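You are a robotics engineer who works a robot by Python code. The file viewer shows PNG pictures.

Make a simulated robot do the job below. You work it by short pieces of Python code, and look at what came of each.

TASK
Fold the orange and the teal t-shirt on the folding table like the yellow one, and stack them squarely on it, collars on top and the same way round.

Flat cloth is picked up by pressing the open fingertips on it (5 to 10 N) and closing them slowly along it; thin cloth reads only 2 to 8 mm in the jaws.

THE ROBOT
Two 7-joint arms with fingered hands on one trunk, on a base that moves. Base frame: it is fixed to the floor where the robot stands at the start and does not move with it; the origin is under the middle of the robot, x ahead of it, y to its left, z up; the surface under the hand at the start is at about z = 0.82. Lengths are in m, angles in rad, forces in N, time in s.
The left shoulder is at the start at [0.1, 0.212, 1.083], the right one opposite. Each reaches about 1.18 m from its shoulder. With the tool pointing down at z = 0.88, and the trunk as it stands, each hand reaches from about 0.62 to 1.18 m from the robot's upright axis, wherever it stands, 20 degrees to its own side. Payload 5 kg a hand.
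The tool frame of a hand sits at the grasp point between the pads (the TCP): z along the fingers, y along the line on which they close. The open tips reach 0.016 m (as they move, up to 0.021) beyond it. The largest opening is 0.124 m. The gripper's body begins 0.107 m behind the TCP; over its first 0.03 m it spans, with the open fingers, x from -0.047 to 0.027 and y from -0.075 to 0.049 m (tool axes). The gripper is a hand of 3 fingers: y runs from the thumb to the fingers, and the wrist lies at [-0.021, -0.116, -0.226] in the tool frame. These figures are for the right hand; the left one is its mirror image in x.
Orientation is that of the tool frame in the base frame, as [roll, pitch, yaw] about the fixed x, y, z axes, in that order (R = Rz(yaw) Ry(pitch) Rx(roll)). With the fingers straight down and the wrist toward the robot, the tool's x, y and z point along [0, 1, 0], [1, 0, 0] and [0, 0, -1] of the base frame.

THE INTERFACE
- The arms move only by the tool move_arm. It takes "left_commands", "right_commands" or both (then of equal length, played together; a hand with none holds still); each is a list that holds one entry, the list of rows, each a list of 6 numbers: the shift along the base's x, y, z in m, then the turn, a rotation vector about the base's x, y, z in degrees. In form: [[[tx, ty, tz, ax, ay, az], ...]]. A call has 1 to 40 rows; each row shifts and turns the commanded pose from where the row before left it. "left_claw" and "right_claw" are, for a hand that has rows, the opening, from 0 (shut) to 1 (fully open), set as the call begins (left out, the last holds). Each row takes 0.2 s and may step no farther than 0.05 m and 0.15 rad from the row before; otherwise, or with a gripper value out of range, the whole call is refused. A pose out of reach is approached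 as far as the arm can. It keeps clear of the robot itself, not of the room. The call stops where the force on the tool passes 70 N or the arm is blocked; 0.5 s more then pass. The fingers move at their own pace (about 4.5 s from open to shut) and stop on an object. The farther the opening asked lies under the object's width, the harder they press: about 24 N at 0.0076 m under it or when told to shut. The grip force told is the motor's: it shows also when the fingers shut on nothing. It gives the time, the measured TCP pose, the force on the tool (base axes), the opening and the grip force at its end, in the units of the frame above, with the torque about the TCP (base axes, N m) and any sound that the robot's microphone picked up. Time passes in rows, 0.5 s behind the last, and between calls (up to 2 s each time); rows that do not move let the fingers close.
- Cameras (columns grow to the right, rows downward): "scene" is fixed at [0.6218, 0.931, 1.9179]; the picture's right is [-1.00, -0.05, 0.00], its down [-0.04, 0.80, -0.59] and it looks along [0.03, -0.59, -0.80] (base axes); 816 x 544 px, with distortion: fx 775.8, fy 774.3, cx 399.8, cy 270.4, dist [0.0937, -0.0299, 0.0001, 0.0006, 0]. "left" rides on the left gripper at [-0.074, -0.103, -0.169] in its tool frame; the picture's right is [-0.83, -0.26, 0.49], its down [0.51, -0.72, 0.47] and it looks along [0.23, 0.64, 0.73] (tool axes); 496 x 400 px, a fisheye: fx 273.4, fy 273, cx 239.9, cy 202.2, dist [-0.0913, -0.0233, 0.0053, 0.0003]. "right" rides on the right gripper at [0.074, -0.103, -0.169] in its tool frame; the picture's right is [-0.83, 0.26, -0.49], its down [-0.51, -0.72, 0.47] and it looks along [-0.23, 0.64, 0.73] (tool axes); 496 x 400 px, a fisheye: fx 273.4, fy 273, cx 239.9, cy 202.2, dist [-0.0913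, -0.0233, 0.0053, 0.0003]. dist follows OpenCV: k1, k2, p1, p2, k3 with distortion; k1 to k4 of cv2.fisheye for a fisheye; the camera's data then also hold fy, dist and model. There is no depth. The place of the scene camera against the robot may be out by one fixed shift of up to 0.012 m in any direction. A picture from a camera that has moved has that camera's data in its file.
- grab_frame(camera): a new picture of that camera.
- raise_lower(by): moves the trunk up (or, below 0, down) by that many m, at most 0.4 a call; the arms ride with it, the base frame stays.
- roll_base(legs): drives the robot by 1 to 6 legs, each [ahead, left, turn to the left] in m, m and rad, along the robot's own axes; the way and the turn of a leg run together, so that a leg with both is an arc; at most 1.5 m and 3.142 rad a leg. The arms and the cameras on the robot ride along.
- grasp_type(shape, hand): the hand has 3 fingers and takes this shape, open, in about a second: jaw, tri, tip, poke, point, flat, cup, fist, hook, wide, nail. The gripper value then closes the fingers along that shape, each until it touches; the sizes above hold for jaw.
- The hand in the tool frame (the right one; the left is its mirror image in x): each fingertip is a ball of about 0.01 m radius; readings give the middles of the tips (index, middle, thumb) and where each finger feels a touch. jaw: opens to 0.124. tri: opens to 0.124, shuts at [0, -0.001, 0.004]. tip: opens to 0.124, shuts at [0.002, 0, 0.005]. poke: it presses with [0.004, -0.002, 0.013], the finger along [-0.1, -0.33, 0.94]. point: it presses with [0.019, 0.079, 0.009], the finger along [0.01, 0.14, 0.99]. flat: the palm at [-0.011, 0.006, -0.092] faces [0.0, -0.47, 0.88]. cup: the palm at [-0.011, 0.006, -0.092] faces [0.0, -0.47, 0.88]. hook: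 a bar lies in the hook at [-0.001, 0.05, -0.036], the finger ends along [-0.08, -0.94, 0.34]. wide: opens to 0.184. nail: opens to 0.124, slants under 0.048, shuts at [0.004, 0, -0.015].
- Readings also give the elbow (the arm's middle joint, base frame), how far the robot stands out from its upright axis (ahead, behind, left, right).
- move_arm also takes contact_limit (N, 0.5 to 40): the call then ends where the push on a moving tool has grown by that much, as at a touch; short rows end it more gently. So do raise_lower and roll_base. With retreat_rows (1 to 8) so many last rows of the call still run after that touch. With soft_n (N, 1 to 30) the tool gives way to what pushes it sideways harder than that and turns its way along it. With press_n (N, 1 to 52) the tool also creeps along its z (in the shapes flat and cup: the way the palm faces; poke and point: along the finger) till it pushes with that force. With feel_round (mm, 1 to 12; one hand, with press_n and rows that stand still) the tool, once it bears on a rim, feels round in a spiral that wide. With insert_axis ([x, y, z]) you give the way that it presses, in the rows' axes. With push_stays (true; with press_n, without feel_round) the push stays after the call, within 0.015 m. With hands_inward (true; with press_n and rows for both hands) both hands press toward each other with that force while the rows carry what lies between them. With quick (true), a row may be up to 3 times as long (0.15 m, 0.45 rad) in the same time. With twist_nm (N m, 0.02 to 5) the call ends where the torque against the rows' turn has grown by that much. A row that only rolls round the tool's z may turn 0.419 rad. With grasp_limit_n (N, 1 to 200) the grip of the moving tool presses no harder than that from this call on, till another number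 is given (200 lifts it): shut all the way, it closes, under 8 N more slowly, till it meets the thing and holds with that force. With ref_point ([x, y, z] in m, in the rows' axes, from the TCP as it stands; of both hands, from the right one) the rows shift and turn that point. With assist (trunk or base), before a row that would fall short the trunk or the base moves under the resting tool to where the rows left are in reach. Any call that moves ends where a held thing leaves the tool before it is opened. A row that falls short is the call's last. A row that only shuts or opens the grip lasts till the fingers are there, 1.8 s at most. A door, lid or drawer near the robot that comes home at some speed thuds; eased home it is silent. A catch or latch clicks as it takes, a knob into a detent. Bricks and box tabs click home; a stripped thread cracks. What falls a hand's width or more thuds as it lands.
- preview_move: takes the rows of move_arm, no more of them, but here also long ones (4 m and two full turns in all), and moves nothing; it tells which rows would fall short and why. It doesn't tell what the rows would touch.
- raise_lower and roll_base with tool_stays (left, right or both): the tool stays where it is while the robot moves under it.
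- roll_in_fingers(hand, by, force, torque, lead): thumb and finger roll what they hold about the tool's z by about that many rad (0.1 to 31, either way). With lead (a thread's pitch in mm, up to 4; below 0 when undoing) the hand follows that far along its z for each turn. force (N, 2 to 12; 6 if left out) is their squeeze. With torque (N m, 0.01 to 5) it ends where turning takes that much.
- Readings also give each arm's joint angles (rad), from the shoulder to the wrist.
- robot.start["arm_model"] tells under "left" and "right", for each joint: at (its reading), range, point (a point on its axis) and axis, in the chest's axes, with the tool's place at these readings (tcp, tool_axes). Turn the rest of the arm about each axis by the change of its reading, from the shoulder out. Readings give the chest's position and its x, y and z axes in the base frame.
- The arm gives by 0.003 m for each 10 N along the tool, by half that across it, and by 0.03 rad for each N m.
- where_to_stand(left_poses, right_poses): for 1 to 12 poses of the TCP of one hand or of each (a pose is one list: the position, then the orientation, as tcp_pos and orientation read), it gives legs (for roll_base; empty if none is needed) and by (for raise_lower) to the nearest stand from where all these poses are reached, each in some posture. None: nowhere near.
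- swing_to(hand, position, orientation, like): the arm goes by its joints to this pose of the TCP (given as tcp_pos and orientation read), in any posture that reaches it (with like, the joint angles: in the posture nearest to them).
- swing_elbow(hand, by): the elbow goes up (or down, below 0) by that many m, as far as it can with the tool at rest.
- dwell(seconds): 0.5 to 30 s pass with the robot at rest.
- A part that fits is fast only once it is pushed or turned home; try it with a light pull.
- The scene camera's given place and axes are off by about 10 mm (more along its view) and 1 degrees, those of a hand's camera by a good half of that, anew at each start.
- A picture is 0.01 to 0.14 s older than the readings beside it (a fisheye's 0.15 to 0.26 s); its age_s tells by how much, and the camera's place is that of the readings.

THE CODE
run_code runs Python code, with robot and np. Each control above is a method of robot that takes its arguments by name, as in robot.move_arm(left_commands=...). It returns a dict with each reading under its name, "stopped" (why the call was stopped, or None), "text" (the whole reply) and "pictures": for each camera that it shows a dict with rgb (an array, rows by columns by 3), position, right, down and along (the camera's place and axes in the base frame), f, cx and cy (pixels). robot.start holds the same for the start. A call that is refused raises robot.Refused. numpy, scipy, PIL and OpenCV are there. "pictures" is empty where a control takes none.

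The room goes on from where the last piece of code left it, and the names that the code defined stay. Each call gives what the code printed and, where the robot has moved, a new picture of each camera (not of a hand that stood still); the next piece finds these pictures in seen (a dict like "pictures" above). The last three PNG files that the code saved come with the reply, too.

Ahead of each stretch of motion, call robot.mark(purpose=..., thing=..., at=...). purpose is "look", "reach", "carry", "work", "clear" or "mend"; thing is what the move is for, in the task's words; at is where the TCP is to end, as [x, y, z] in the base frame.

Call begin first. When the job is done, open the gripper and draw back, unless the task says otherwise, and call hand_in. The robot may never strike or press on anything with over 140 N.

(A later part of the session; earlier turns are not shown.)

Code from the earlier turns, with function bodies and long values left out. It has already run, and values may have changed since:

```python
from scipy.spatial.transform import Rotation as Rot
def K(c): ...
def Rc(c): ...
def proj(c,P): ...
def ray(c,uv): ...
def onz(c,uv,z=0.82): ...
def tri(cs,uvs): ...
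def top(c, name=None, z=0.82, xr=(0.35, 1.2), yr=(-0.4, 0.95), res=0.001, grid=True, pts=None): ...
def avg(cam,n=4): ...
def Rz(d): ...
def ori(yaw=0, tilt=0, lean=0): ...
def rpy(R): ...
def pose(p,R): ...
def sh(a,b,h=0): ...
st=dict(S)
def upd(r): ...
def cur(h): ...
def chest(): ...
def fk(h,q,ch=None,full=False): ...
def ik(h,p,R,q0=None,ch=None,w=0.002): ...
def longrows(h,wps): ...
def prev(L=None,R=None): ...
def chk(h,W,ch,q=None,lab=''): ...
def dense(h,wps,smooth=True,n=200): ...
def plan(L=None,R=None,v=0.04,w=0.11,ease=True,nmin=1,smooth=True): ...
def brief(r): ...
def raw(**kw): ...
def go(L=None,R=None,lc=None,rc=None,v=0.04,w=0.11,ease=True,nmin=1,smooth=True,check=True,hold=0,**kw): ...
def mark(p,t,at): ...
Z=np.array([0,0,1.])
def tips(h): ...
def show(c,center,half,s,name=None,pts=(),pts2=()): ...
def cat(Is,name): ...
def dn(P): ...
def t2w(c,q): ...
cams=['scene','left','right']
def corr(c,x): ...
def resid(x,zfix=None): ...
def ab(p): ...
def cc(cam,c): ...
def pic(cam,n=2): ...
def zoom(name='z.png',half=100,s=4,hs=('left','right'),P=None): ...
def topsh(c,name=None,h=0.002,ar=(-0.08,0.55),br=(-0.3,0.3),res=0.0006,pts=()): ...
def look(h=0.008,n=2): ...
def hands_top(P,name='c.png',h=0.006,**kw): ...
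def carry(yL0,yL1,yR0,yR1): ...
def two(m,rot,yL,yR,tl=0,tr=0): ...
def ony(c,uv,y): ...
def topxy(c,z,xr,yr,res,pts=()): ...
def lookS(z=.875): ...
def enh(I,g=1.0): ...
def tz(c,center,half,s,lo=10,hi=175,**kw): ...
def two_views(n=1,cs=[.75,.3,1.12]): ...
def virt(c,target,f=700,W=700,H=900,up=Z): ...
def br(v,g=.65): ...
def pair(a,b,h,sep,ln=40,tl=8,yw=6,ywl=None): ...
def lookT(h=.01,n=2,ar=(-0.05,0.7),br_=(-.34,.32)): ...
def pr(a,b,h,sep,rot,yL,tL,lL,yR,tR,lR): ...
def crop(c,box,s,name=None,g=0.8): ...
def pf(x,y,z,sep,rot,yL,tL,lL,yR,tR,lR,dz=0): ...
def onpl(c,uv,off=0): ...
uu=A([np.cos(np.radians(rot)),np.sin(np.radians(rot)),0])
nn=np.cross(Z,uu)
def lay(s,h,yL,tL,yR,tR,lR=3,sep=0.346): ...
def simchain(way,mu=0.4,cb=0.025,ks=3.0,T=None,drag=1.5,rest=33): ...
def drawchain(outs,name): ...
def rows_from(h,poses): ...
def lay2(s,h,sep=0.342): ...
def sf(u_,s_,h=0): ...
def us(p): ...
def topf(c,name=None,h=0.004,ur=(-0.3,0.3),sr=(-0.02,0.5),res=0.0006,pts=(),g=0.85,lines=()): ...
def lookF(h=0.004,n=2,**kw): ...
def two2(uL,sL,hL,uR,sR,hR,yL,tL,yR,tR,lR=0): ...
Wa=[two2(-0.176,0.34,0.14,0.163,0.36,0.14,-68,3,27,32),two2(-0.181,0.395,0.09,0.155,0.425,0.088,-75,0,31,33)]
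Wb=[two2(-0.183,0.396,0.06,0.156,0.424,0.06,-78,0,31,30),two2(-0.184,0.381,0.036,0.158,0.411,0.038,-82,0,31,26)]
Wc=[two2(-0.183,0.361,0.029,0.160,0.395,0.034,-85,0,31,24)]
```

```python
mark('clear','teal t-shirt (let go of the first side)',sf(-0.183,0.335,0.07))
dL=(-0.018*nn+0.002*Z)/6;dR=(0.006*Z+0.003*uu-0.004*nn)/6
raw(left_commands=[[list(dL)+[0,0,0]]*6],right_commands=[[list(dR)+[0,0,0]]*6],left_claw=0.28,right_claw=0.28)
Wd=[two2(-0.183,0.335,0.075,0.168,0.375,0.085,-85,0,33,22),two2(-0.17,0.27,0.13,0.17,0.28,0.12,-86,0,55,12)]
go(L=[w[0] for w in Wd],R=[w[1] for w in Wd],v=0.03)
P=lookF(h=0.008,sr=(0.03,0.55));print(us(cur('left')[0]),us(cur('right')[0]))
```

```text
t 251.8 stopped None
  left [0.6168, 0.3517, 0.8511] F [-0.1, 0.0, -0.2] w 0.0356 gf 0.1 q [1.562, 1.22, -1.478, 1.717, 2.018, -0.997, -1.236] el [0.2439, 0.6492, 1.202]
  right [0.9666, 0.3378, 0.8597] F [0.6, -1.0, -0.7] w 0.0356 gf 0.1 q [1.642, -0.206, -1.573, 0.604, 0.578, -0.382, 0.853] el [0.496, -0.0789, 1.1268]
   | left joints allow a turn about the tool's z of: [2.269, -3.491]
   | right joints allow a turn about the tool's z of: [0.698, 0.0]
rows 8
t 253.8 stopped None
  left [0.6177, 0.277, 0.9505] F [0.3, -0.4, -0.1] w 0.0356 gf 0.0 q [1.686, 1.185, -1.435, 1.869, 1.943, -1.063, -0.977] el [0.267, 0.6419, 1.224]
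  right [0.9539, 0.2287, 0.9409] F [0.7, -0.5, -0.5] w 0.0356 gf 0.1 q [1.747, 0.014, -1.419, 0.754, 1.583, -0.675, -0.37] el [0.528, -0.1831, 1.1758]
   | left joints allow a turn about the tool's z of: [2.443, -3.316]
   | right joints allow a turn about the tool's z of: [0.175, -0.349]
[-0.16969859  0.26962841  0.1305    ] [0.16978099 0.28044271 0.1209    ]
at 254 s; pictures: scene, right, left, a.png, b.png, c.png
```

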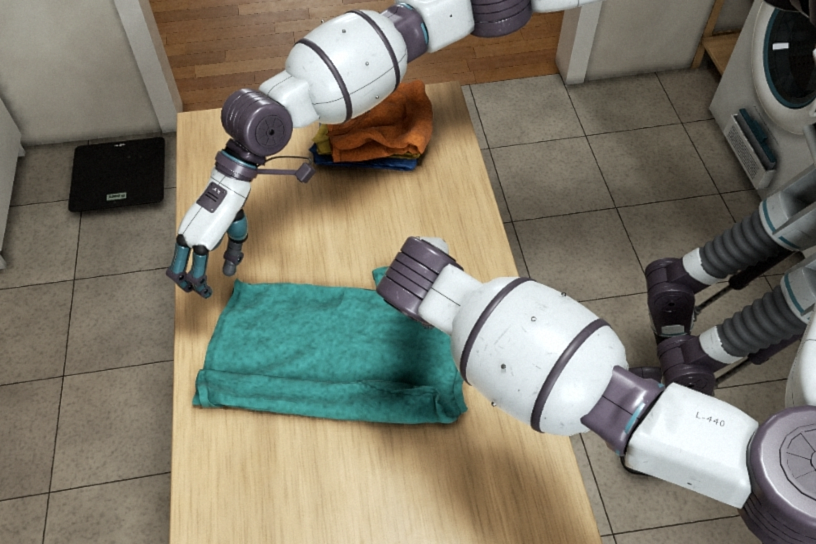

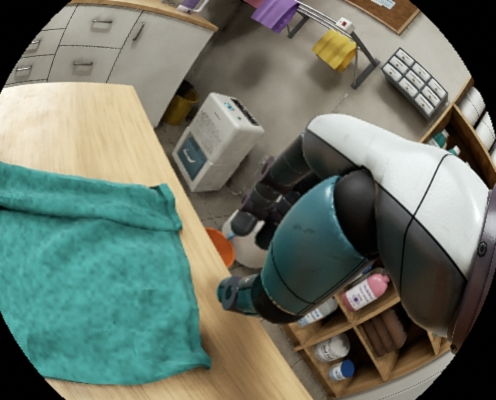

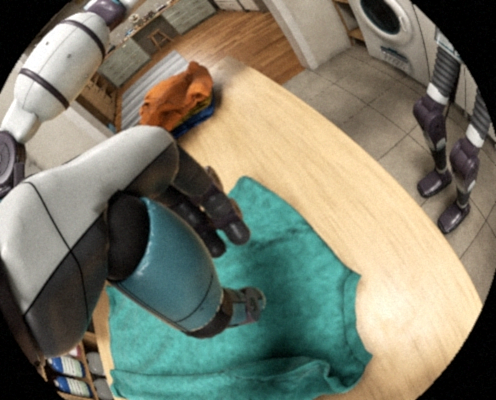

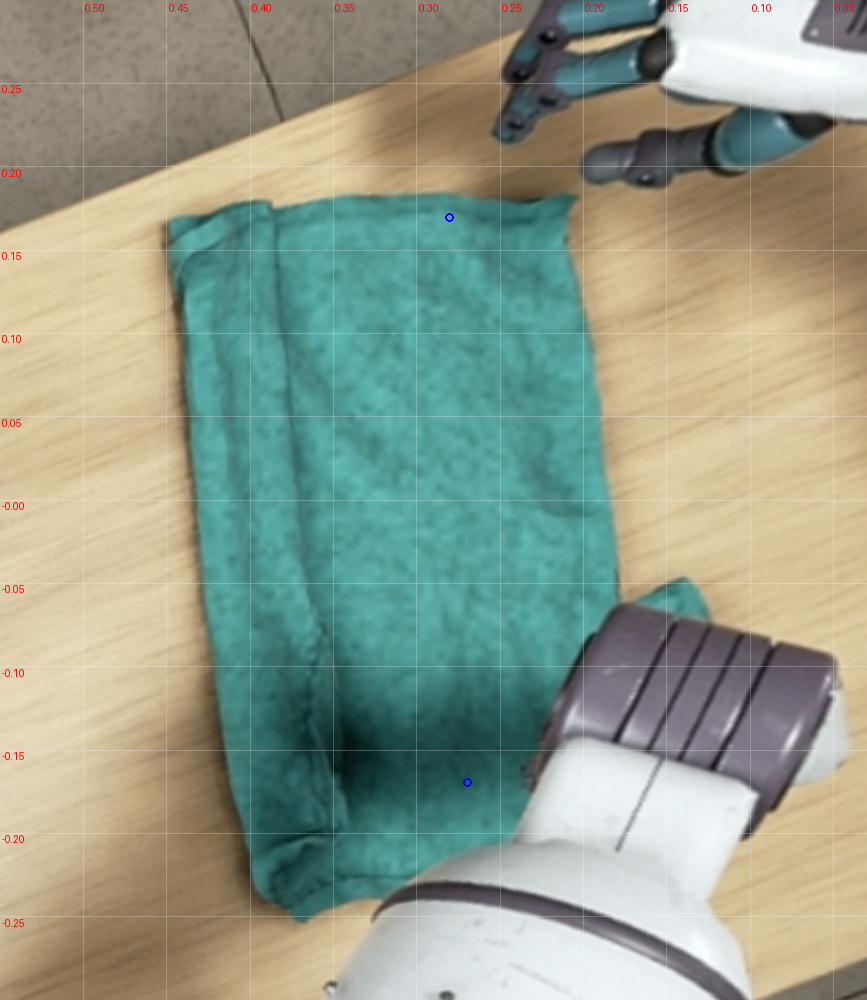

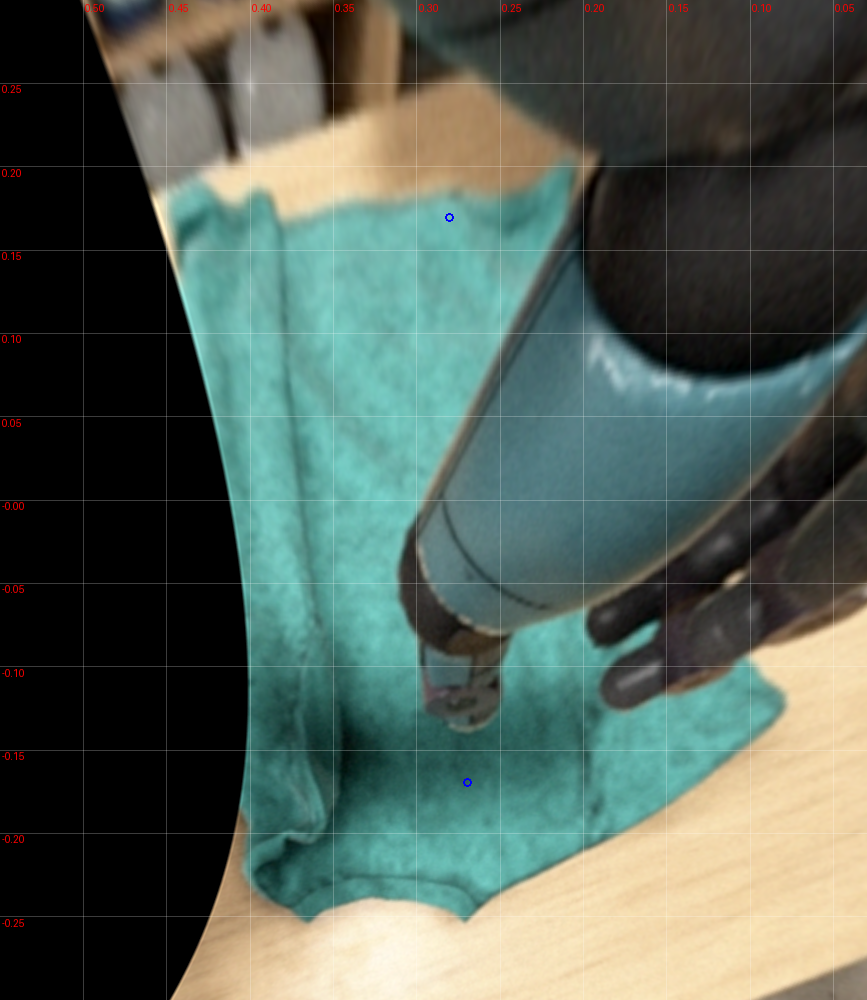

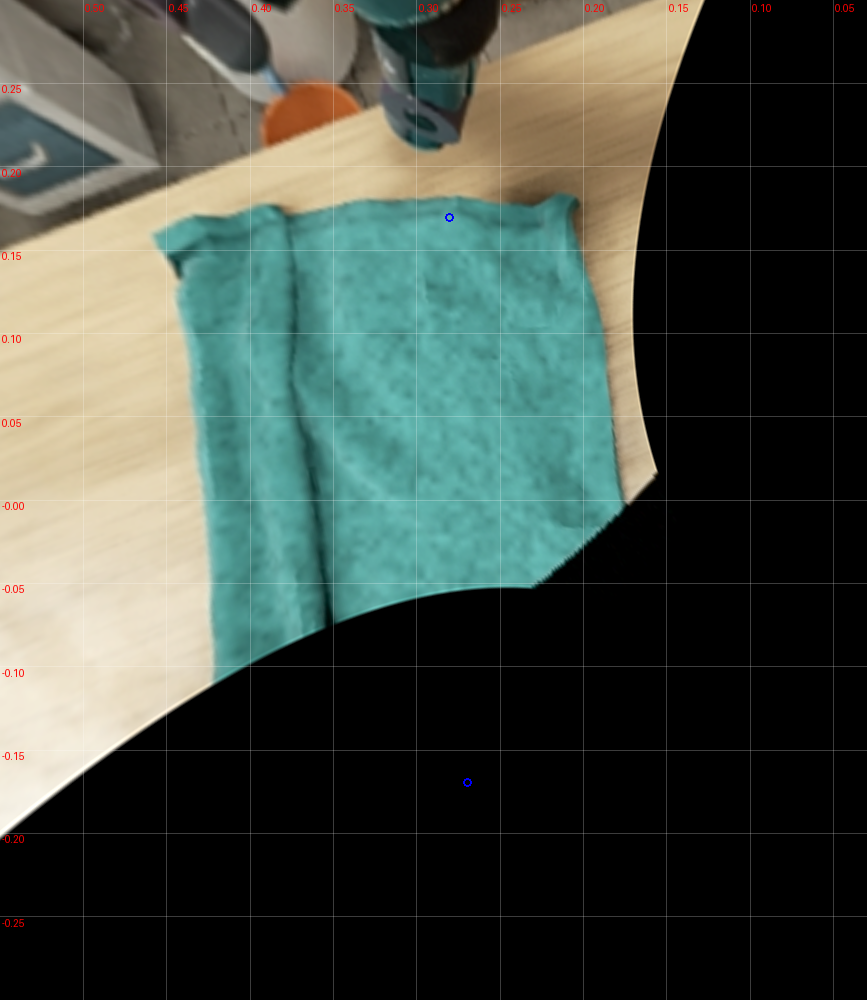

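```python
for yw in (45,60,75,86):
    o=[]
    for (u_,s_,h,tl) in ((0.158,0.235,0.016,0),(0.155,0.28,0.06,-8),(0.152,0.32,0.033,-15)):
        q,e=ik('right',sf(u_,s_,h),ori(yw,tl));o.append((round(q[3],2),round(e,3)))
    print(yw,o)
print('swap')
for (u_,s_,h,tl) in ((0.158,0.235,0.016,0),(0.155,0.28,0.06,12),(0.152,0.32,0.033,28)):
    q,e=ik('left',sf(u_,s_,h),ori(-90,tl));print(np.round(q,2),round(e,3))
for (u_,s_,h,tl) in ((-0.12,0.125,0.016,0),(-0.135,0.24,0.12,-12),(-0.147,0.33,0.04,-25)):
    q,e=ik('right',sf(u_,s_,h),ori(86,tl));print(np.round(q,2),round(e,3))
```

```text
45 [(np.float64(0.71), 0.0), (np.float64(0.16), 0.003), (np.float64(0.21), 0.043)]
60 [(np.float64(0.51), 0.0), (np.float64(0.16), 0.015), (np.float64(0.19), 0.052)]
75 [(np.float64(0.16), 0.009), (np.float64(0.16), 0.029), (np.float64(0.18), 0.062)]
86 [(np.float64(0.16), 0.025), (np.float64(0.16), 0.041), (np.float64(0.18), 0.069)]
swap
[ 1.72  0.18 -1.36  0.18  2.03 -1.39 -1.71] 0.002
[ 1.73  0.27 -1.25  0.16  2.13 -1.5  -1.8 ] 0.013
[ 1.64  0.34 -1.05  0.16  2.21 -1.55 -1.91] 0.047
[ 1.67  0.46 -1.63  1.67  1.49 -0.79 -0.36] 0.0
[ 1.88  0.15 -1.65  1.5   1.55 -1.04 -0.16] 0.0
[ 1.82 -0.19 -1.74  1.07  1.54 -1.17 -0.22] 0.0
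at 254 s; pictures: none, as the robot has not moved
```

```python
for yw,l0,l1,l2 in ((70,-8,-22,-32),(80,-12,-25,-35),(86,-15,-28,-38)):
    o=[]
    for (u_,s_,h,tl,ln) in ((0.16,0.24,0.016,0,l0),(0.156,0.28,0.06,-5,l1),(0.152,0.32,0.033,-10,l2)):
        q,e=ik('right',sf(u_,s_,h),ori(yw,tl,ln));o.append((np.round(q,2).tolist(),round(e,3)))
    print(yw,o)
for (u_,s_,h,tl) in ((-0.12,0.125,0.016,0),(-0.135,0.24,0.12,12),(-0.147,0.33,0.04,25)):
    q,e=ik('left',sf(u_,s_,h),ori(-93,tl));print(np.round(q,2),round(e,3))
P={k:pic(k,4) for k in cams}
cat([topf(P[k],h=0.006,ur=(0.08,0.23),sr=(0.16,0.31),res=0.00025) for k in cams],'a.png')
```

```text
70 [([1.68, -0.07, -1.43, 0.55, 1.62, -0.82, -0.8], 0.0), ([1.78, -0.09, -1.64, 0.71, 1.38, -0.74, -0.49], 0.0), ([1.76, -0.25, -1.75, 0.56, 1.23, -0.7, -0.44], 0.0)]
80 [([1.67, -0.08, -1.38, 0.52, 1.66, -0.85, -1.06], 0.0), ([1.76, -0.07, -1.59, 0.74, 1.45, -0.72, -0.75], 0.0), ([1.76, -0.18, -1.72, 0.66, 1.27, -0.63, -0.64], 0.0)]
86 [([1.66, -0.08, -1.36, 0.53, 1.68, -0.86, -1.19], 0.0), ([1.75, -0.04, -1.57, 0.77, 1.47, -0.7, -0.9], 0.0), ([1.75, -0.14, -1.72, 0.72, 1.28, -0.59, -0.76], 0.0)]
[ 1.59  0.87 -1.52  1.75  1.8  -0.93 -0.95] 0.0
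[ 1.58  1.09 -1.35  1.71  2.19 -1.09 -1.27] 0.0
[ 1.35  1.1  -1.24  1.41  2.47 -1.23 -1.71] 0.0
at 254 s; pictures: a.png
```

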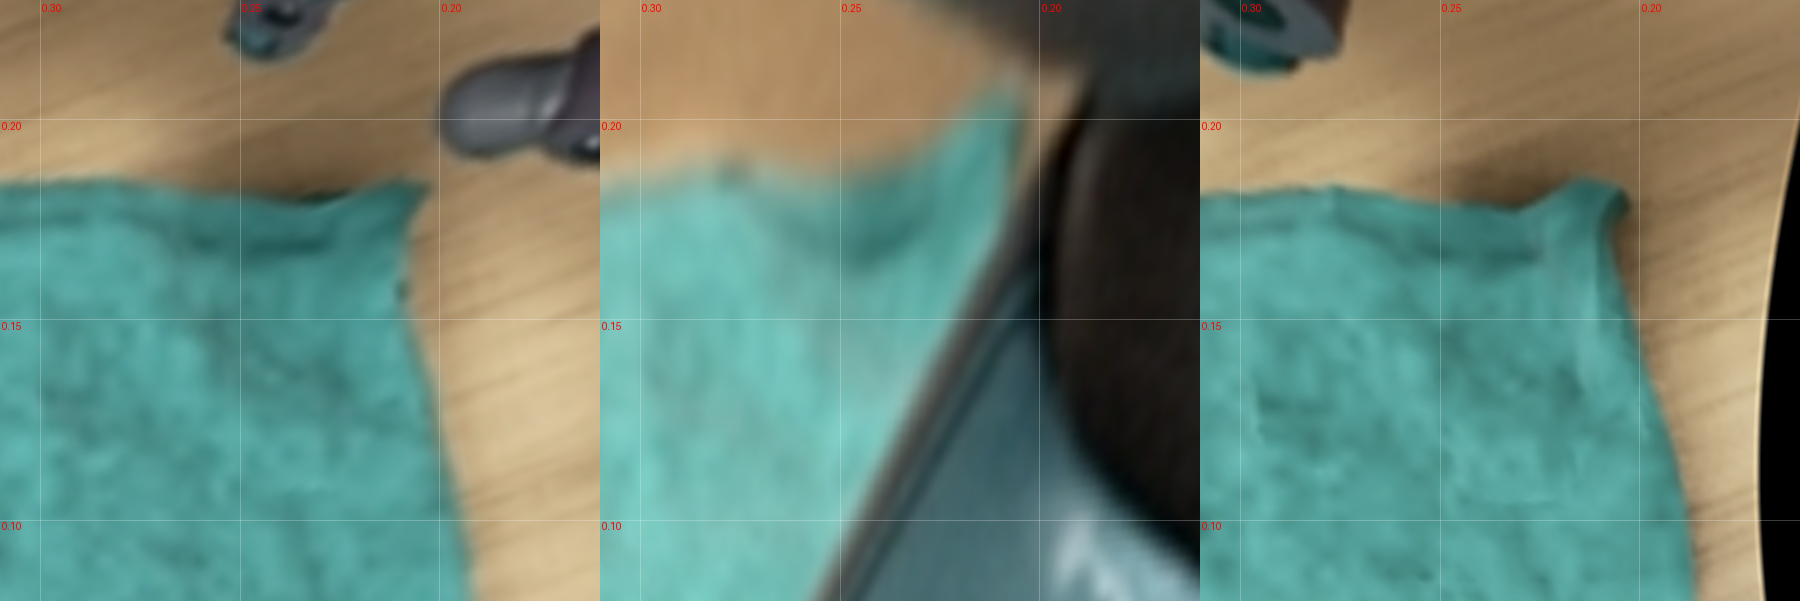

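```python
def po(u_,s_,h,y,t=0,l=0): return sf(u_,s_,h),ori(y,t,l)
mark('reach','teal t-shirt sleeve tip and hem corner',sf(-0.122,0.121,0.016))
go(L=[po(-0.13,0.15,0.075,-91,0),po(-0.122,0.121,0.028,-93,1)],R=[po(0.16,0.228,0.075,72,4,-8),po(0.158,0.221,0.029,76,1,-10)],lc=0.24,rc=0.2,v=0.03)
P={k:pic(k,2) for k in cams}
tl=[np.r_[p[:2],0.826] for p in tips('left')];tr=[np.r_[p[:2],0.826] for p in tips('right')]
print([np.round(us(p),3) for p in tips('left')],[np.round(us(p),3) for p in tips('right')])
cat([topf(P[k],h=0.006,ur=(0.08,0.23),sr=(0.16,0.31),res=0.00025,pts=tr) for k in ('scene','right')]+[topf(P['left'],h=0.006,ur=(-0.2,-0.05),sr=(0.04,0.19),res=0.00025,pts=tl)],'a.png')
```

```text
rows 9
t 256.7 stopped None
  left [0.6395, 0.1222, 0.8477] F [-0.3, -0.2, 0.2] w 0.0317 gf 0.1 q [1.588, 0.88, -1.494, 1.758, 1.824, -0.944, -0.956] el [0.3701, 0.5581, 1.157]
  right [0.9318, 0.1713, 0.8484] F [0.3, -0.8, -0.5] w 0.025 gf 0.1 q [1.684, 0.009, -1.429, 0.674, 1.644, -0.829, -0.878] el [0.521, -0.18, 1.147]
   | left joints allow a turn about the tool's z of: [1.571, -2.967]
   | right joints allow a turn about the tool's z of: [0.349, -0.175]
[array([-0.127,  0.097,  0.024]), array([-0.103,  0.097,  0.023]), array([-0.124,  0.145,  0.023])] [array([0.152, 0.243, 0.022]), array([0.176, 0.241, 0.027]), array([0.156, 0.197, 0.025])]
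at 257 s; pictures: scene, right, left, a.png
```

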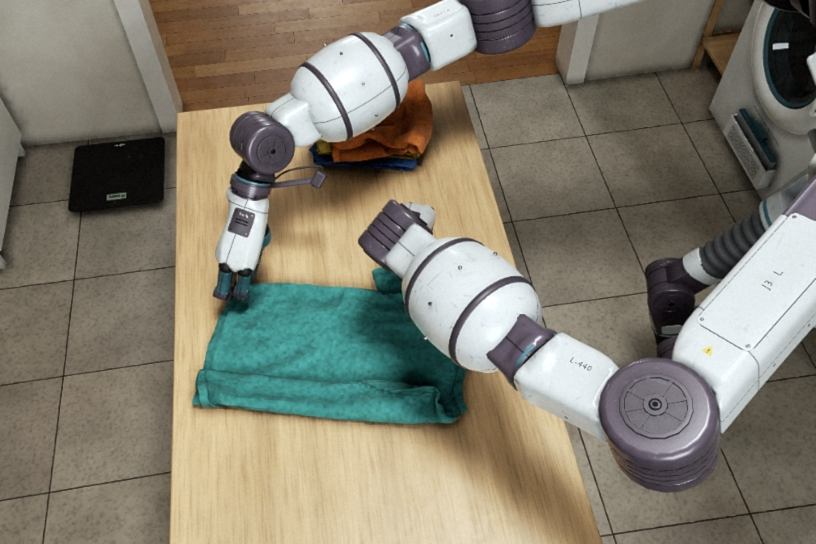

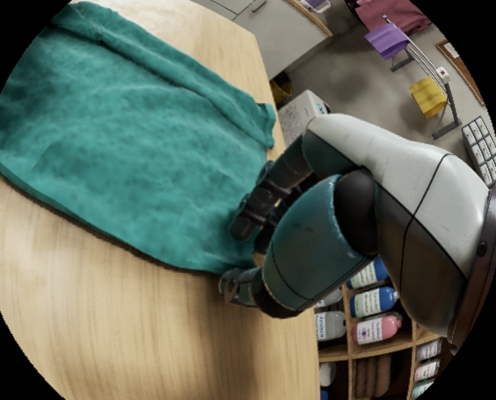

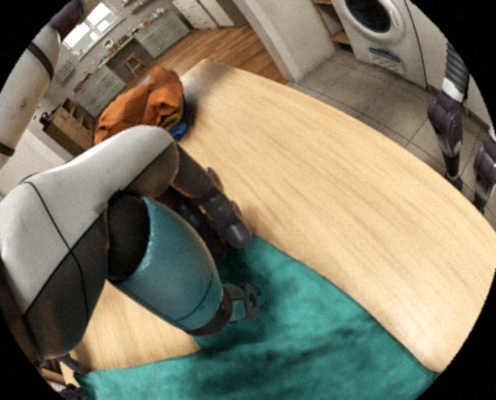

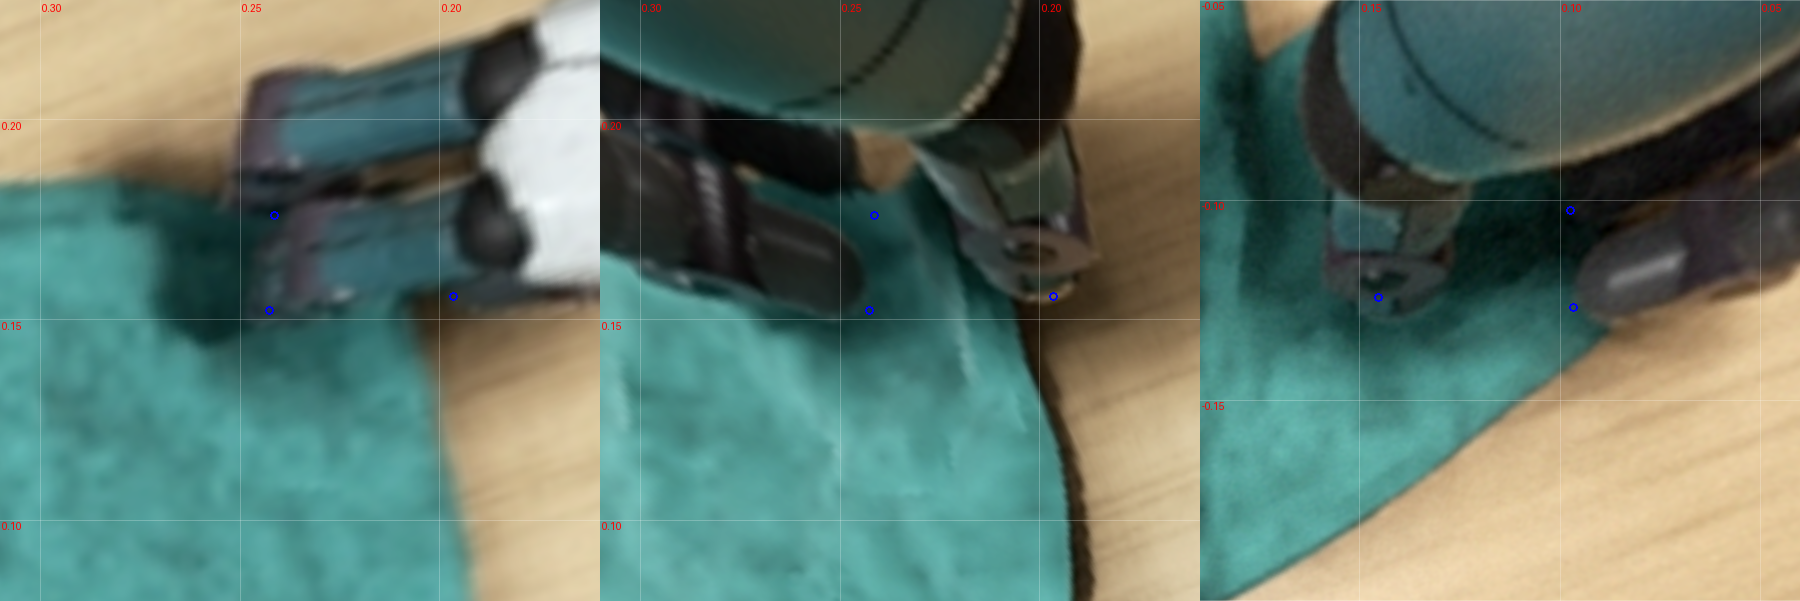

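```python
rv=Rot.from_matrix(ori(76,6,-10)@ori(76,1,-10).T).as_rotvec(degrees=True)
rR=[list((0.002*nn-0.002*uu)/2)+list(rv/2)]*2+[[0.]*6]*5
raw(left_commands=[[[0.]*6]*7],right_commands=[rR],press_n=7)
print([np.round(us(p),3) for p in tips('left')],[np.round(us(p),3) for p in tips('right')])
P={k:pic(k,2) for k in('left','right')}
cat([crop(P['left'],(170,190,330,350),5,g=0.6),crop(P['right'],(170,180,330,340),5,g=0.6)],'a.png')
```

```text
t 258.6 stopped None
  left [0.6386, 0.1213, 0.8356] F [0.3, -0.3, 6.4] w 0.0273 gf 1.3 q [1.571, 0.871, -1.494, 1.744, 1.813, -0.934, -0.967] el [0.37, 0.555, 1.1501]
  right [0.9326, 0.1752, 0.8355] F [-1.5, -1.6, 8.6] w 0.025 gf 0.0 q [1.637, 0.019, -1.37, 0.668, 1.677, -0.78, -0.958] el [0.5148, -0.1859, 1.1271]
   | left_mean force: [0.27, 0.32, 3.12]
   | right_mean force: [-0.26, -1.15, 3.74]
   | right_touch: [-, -, [0.004, -0.0263, 0.0161]]
   | left joints allow a turn about the tool's z of: [1.571, -2.967]
   | right joints allow a turn about the tool's z of: [0.349, -0.175]
[array([-0.127,  0.097,  0.012]), array([-0.104,  0.101,  0.012]), array([-0.124,  0.139,  0.013])] [array([0.153, 0.247, 0.01 ]), array([0.176, 0.246, 0.016]), array([0.156, 0.201, 0.01 ])]
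at 259 s; pictures: scene, right, left, a.png
```

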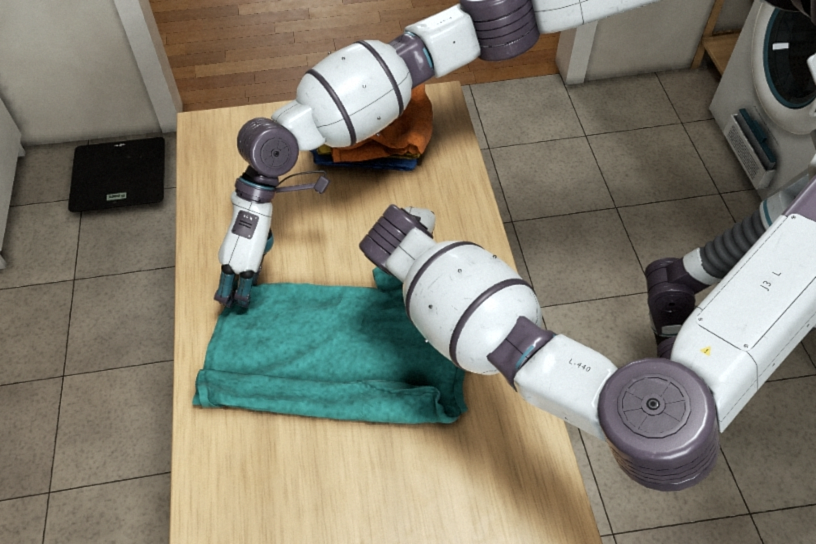

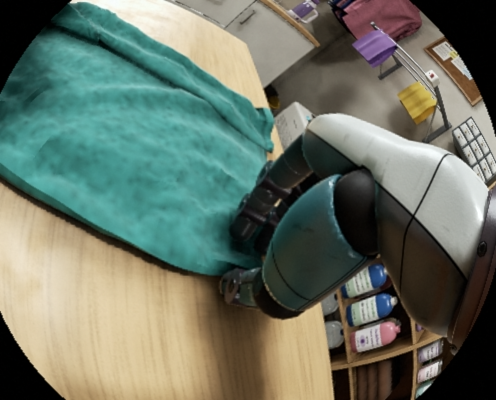

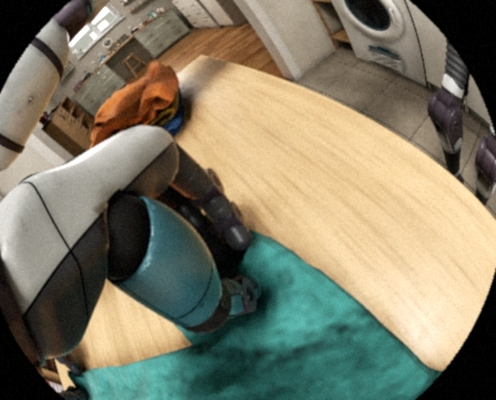

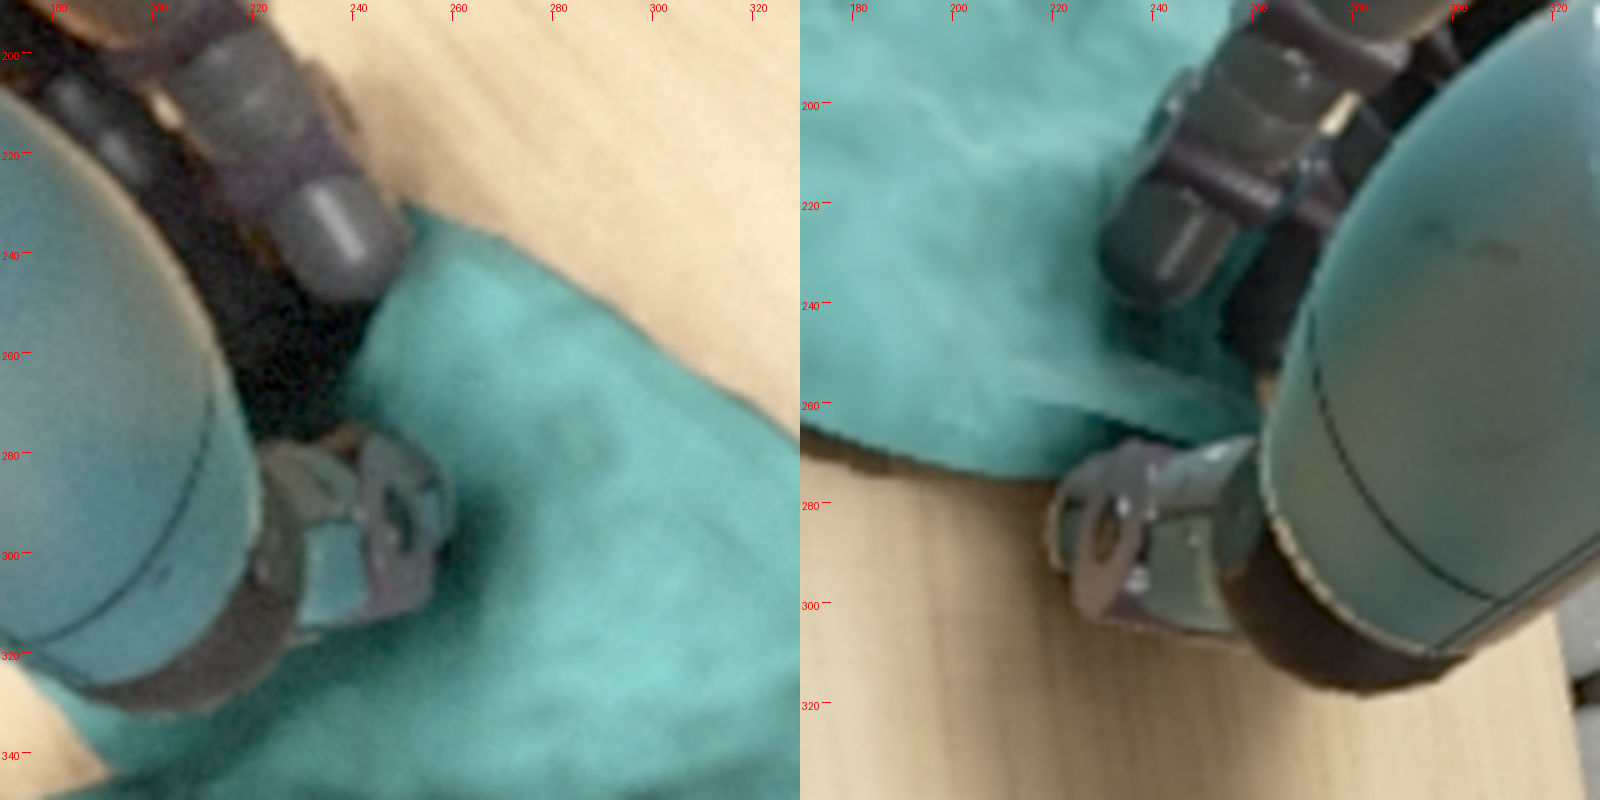

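```python
dL=0.010*nn/5;dR=0.011*nn/5
raw(left_commands=[[list(dL)+[0,0,0]]*5+[[0.]*6]*3],right_commands=[[list(dR)+[0,0,0]]*5+[[0.]*6]*3],left_claw=0,right_claw=0,press_n=7)
print(st['left_fingertips'],st['right_fingertips']);print(us(cur('left')[0]),us(cur('right')[0]))
P={k:pic(k,2) for k in('left','right')}
cat([crop(P['left'],(170,190,330,350),5,g=0.6),crop(P['right'],(170,180,330,340),5,g=0.6)],'a.png')
```

```text
t 260.7 stopped None
  left [0.6407, 0.1308, 0.8349] F [-0.1, -0.4, 8.3] w 0.0052 gf 23.8 q [1.562, 0.883, -1.484, 1.735, 1.831, -0.941, -0.993] el [0.365, 0.5589, 1.1492]
  right [0.9341, 0.1871, 0.8345] F [-1.4, -1.1, 4.5] w 0.0 gf 24.3 q [1.637, -0.012, -1.36, 0.627, 1.679, -0.78, -0.976] el [0.5139, -0.1709, 1.1281]
   | left_mean force: [0.81, -1.52, 8.41]
   | right_mean force: [-1.13, -2.19, 5.95]
   | right_touch: [-, -, [-0.0003, -0.0168, 0.0166]]
   | left joints allow a turn about the tool's z of: [1.571, -2.793]
   | right joints allow a turn about the tool's z of: [0.349, -0.175]
[[-0.0095, 0.0126, 0.0042], [0.0149, 0.0069, 0.0022], [-0.0013, -0.0057, 0.0014]] [[0.0037, 0.0048, 0.0053], [-0.0158, 0.0038, 0.0046], [-0.0043, -0.011, 0.0059]]
[-0.12166064  0.12964343  0.0149    ] [0.15750556 0.23603648 0.0145    ]
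at 262 s; pictures: scene, right, left, a.png
```

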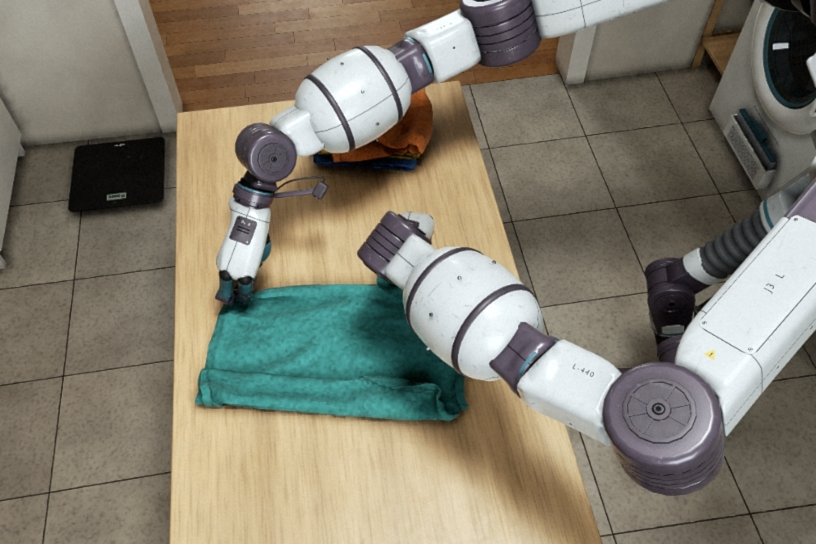

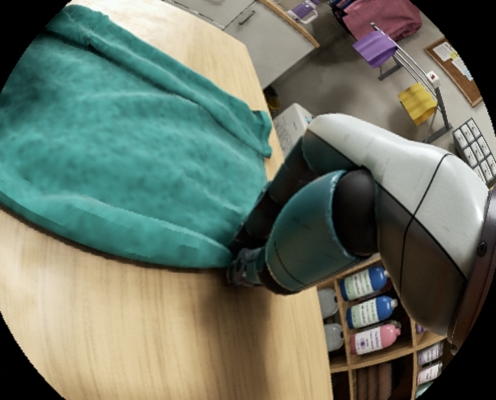

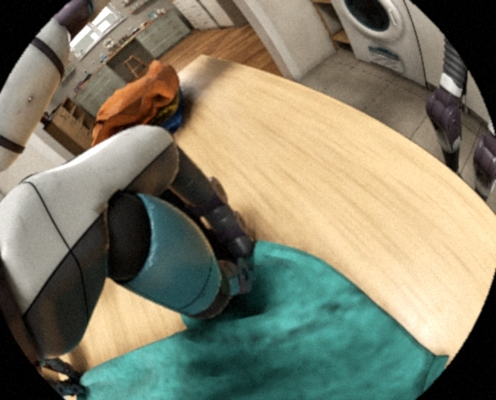

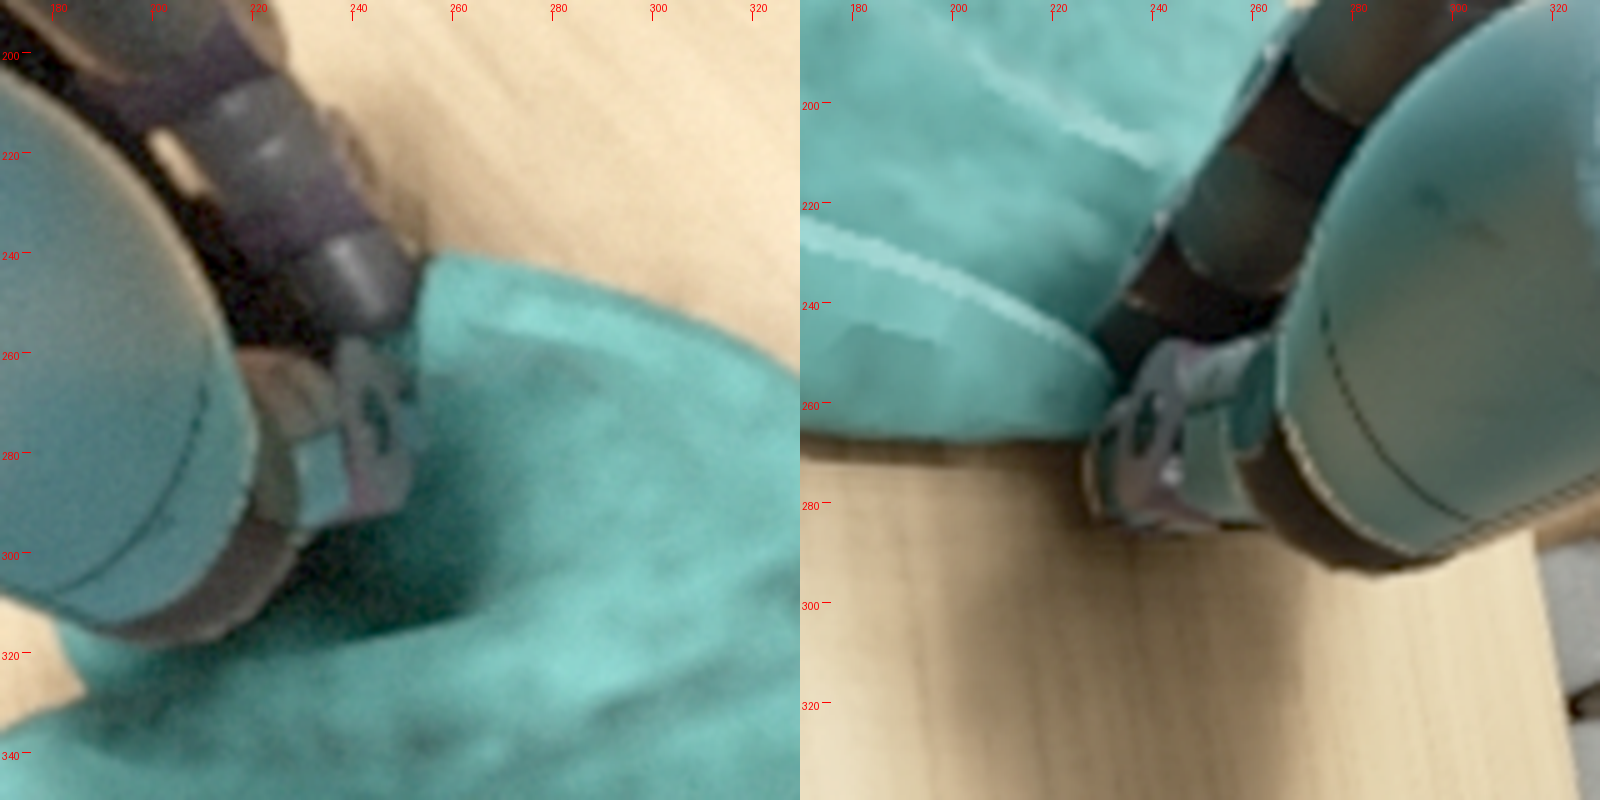

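```python
mark('work','teal t-shirt (second side fold)',sf(-0.145,0.31,0.04))
WL_=[po(-0.125,0.143,0.058,-93,2),po(-0.131,0.188,0.10,-93,6),po(-0.137,0.24,0.117,-93,12)]
WR_=[po(0.158,0.241,0.034,76,4,-13),po(0.158,0.255,0.05,76,1,-18),po(0.157,0.274,0.057,76,-3,-23)]
go(L=WL_,R=WR_,v=0.022)
P=lookF(h=0.008,sr=(0.03,0.55));print(us(cur('left')[0]),us(cur('right')[0]))
```

```text
rows 10
t 264.4 stopped None
  left [0.645, 0.2431, 0.933] F [-0.1, -0.1, -0.1] w 0.0049 gf 23.9 q [1.553, 1.094, -1.326, 1.71, 2.162, -1.087, -1.267] el [0.2931, 0.621, 1.1861]
  right [0.9412, 0.2233, 0.8738] F [-0.1, -1.5, -0.6] w 0.0 gf 10.4 q [1.735, -0.051, -1.539, 0.747, 1.391, -0.726, -0.675] el [0.5229, -0.152, 1.168]
   | left joints allow a turn about the tool's z of: [2.269, -3.665]
   | right joints allow a turn about the tool's z of: [1.396, -0.349]
[-0.13692666  0.24098402  0.113     ] [0.15821163 0.27291942 0.0538    ]
at 265 s; pictures: scene, right, left, a.png, b.png, c.png
```

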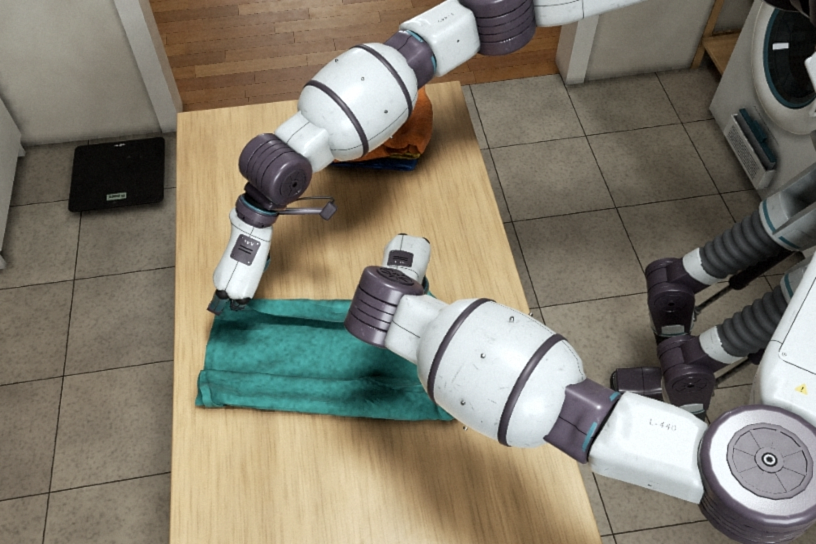

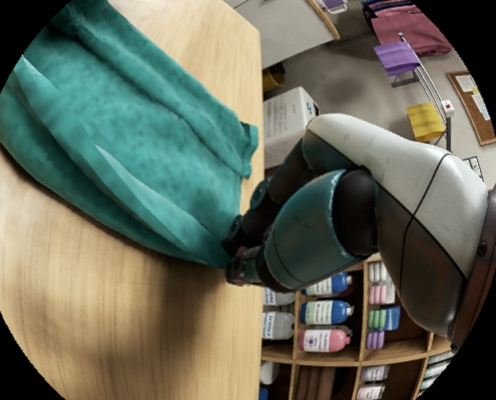

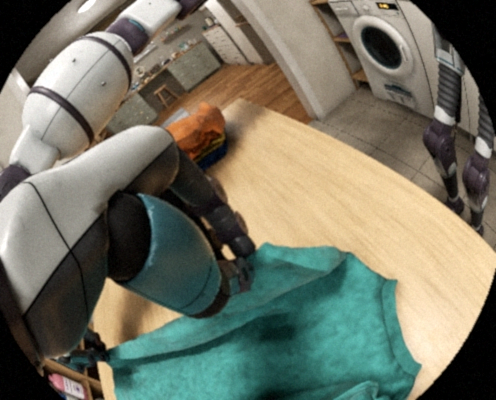

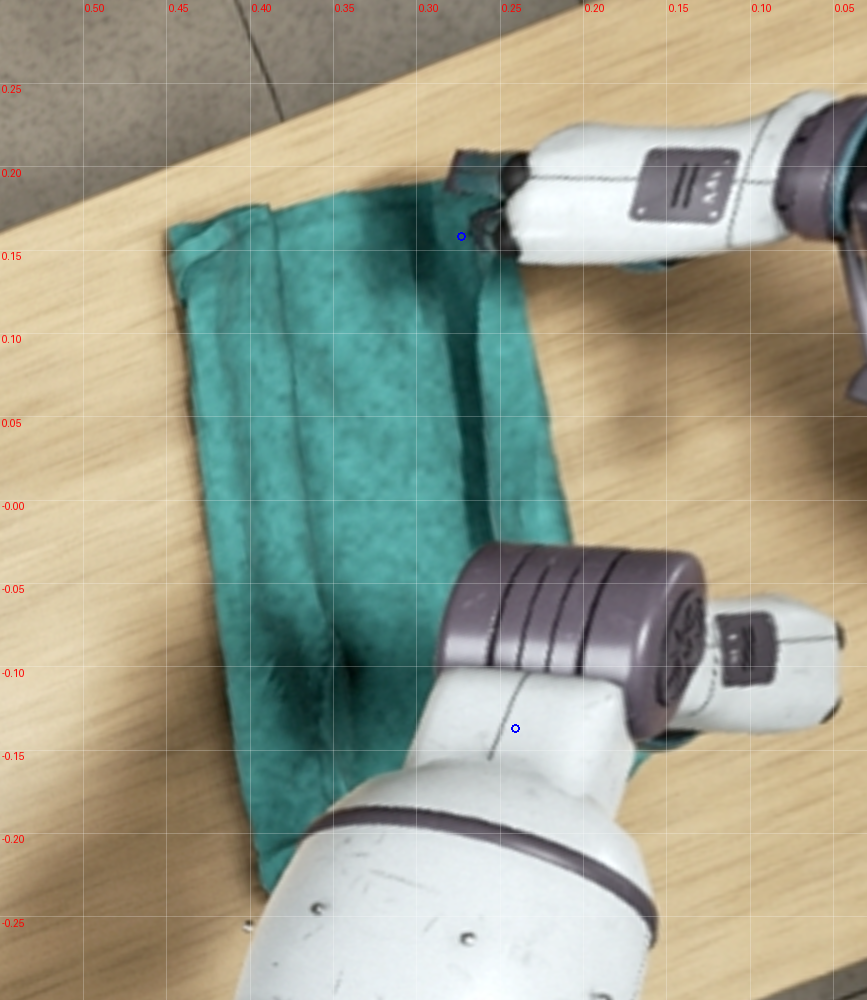

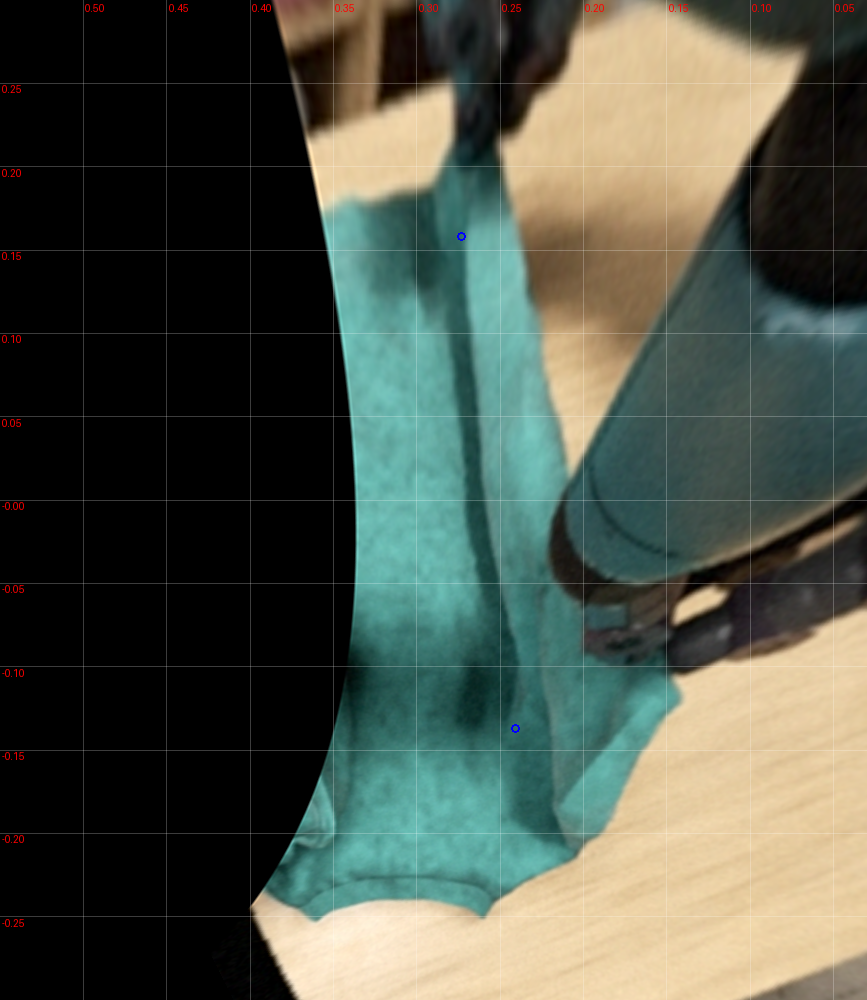

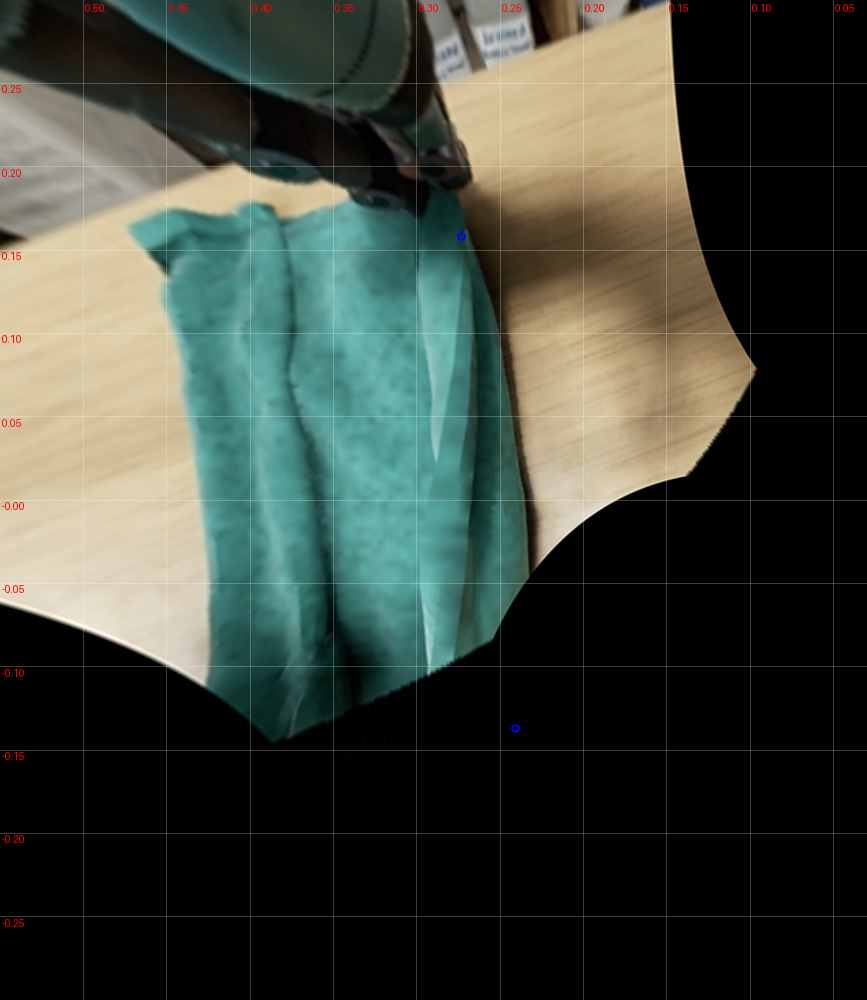

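```python
WL_=[po(-0.142,0.287,0.09,-93,18),po(-0.146,0.32,0.05,-93,24)]
WR_=[po(0.156,0.297,0.053,76,-7,-28),po(0.155,0.314,0.04,76,-11,-33)]
go(L=WL_,R=WR_,v=0.02)
P=lookF(h=0.01,sr=(0.1,0.5),res=0.0005,ur=(-0.28,0.22));print(us(cur('left')[0]),us(cur('right')[0]))
```

```text
rows 8
t 266.6 stopped None
  left [0.6498, 0.3227, 0.8692] F [-0.6, -0.2, -0.8] w 0.0026 gf 23.9 q [1.374, 1.107, -1.255, 1.45, 2.454, -1.206, -1.674] el [0.2688, 0.624, 1.1499]
  right [0.9449, 0.2642, 0.86] F [-0.5, -2.3, -0.5] w 0.0 gf 10.7 q [1.761, -0.204, -1.688, 0.62, 1.229, -0.705, -0.583] el [0.511, -0.08, 1.176]
   | left joints allow a turn about the tool's z of: [1.745, -1.047]
   | right joints allow a turn about the tool's z of: [1.396, -0.175]
[-0.14602198  0.32020823  0.0492    ] [0.15475321 0.31384056 0.04      ]
at 267 s; pictures: scene, right, left, a.png, b.png, c.png
```

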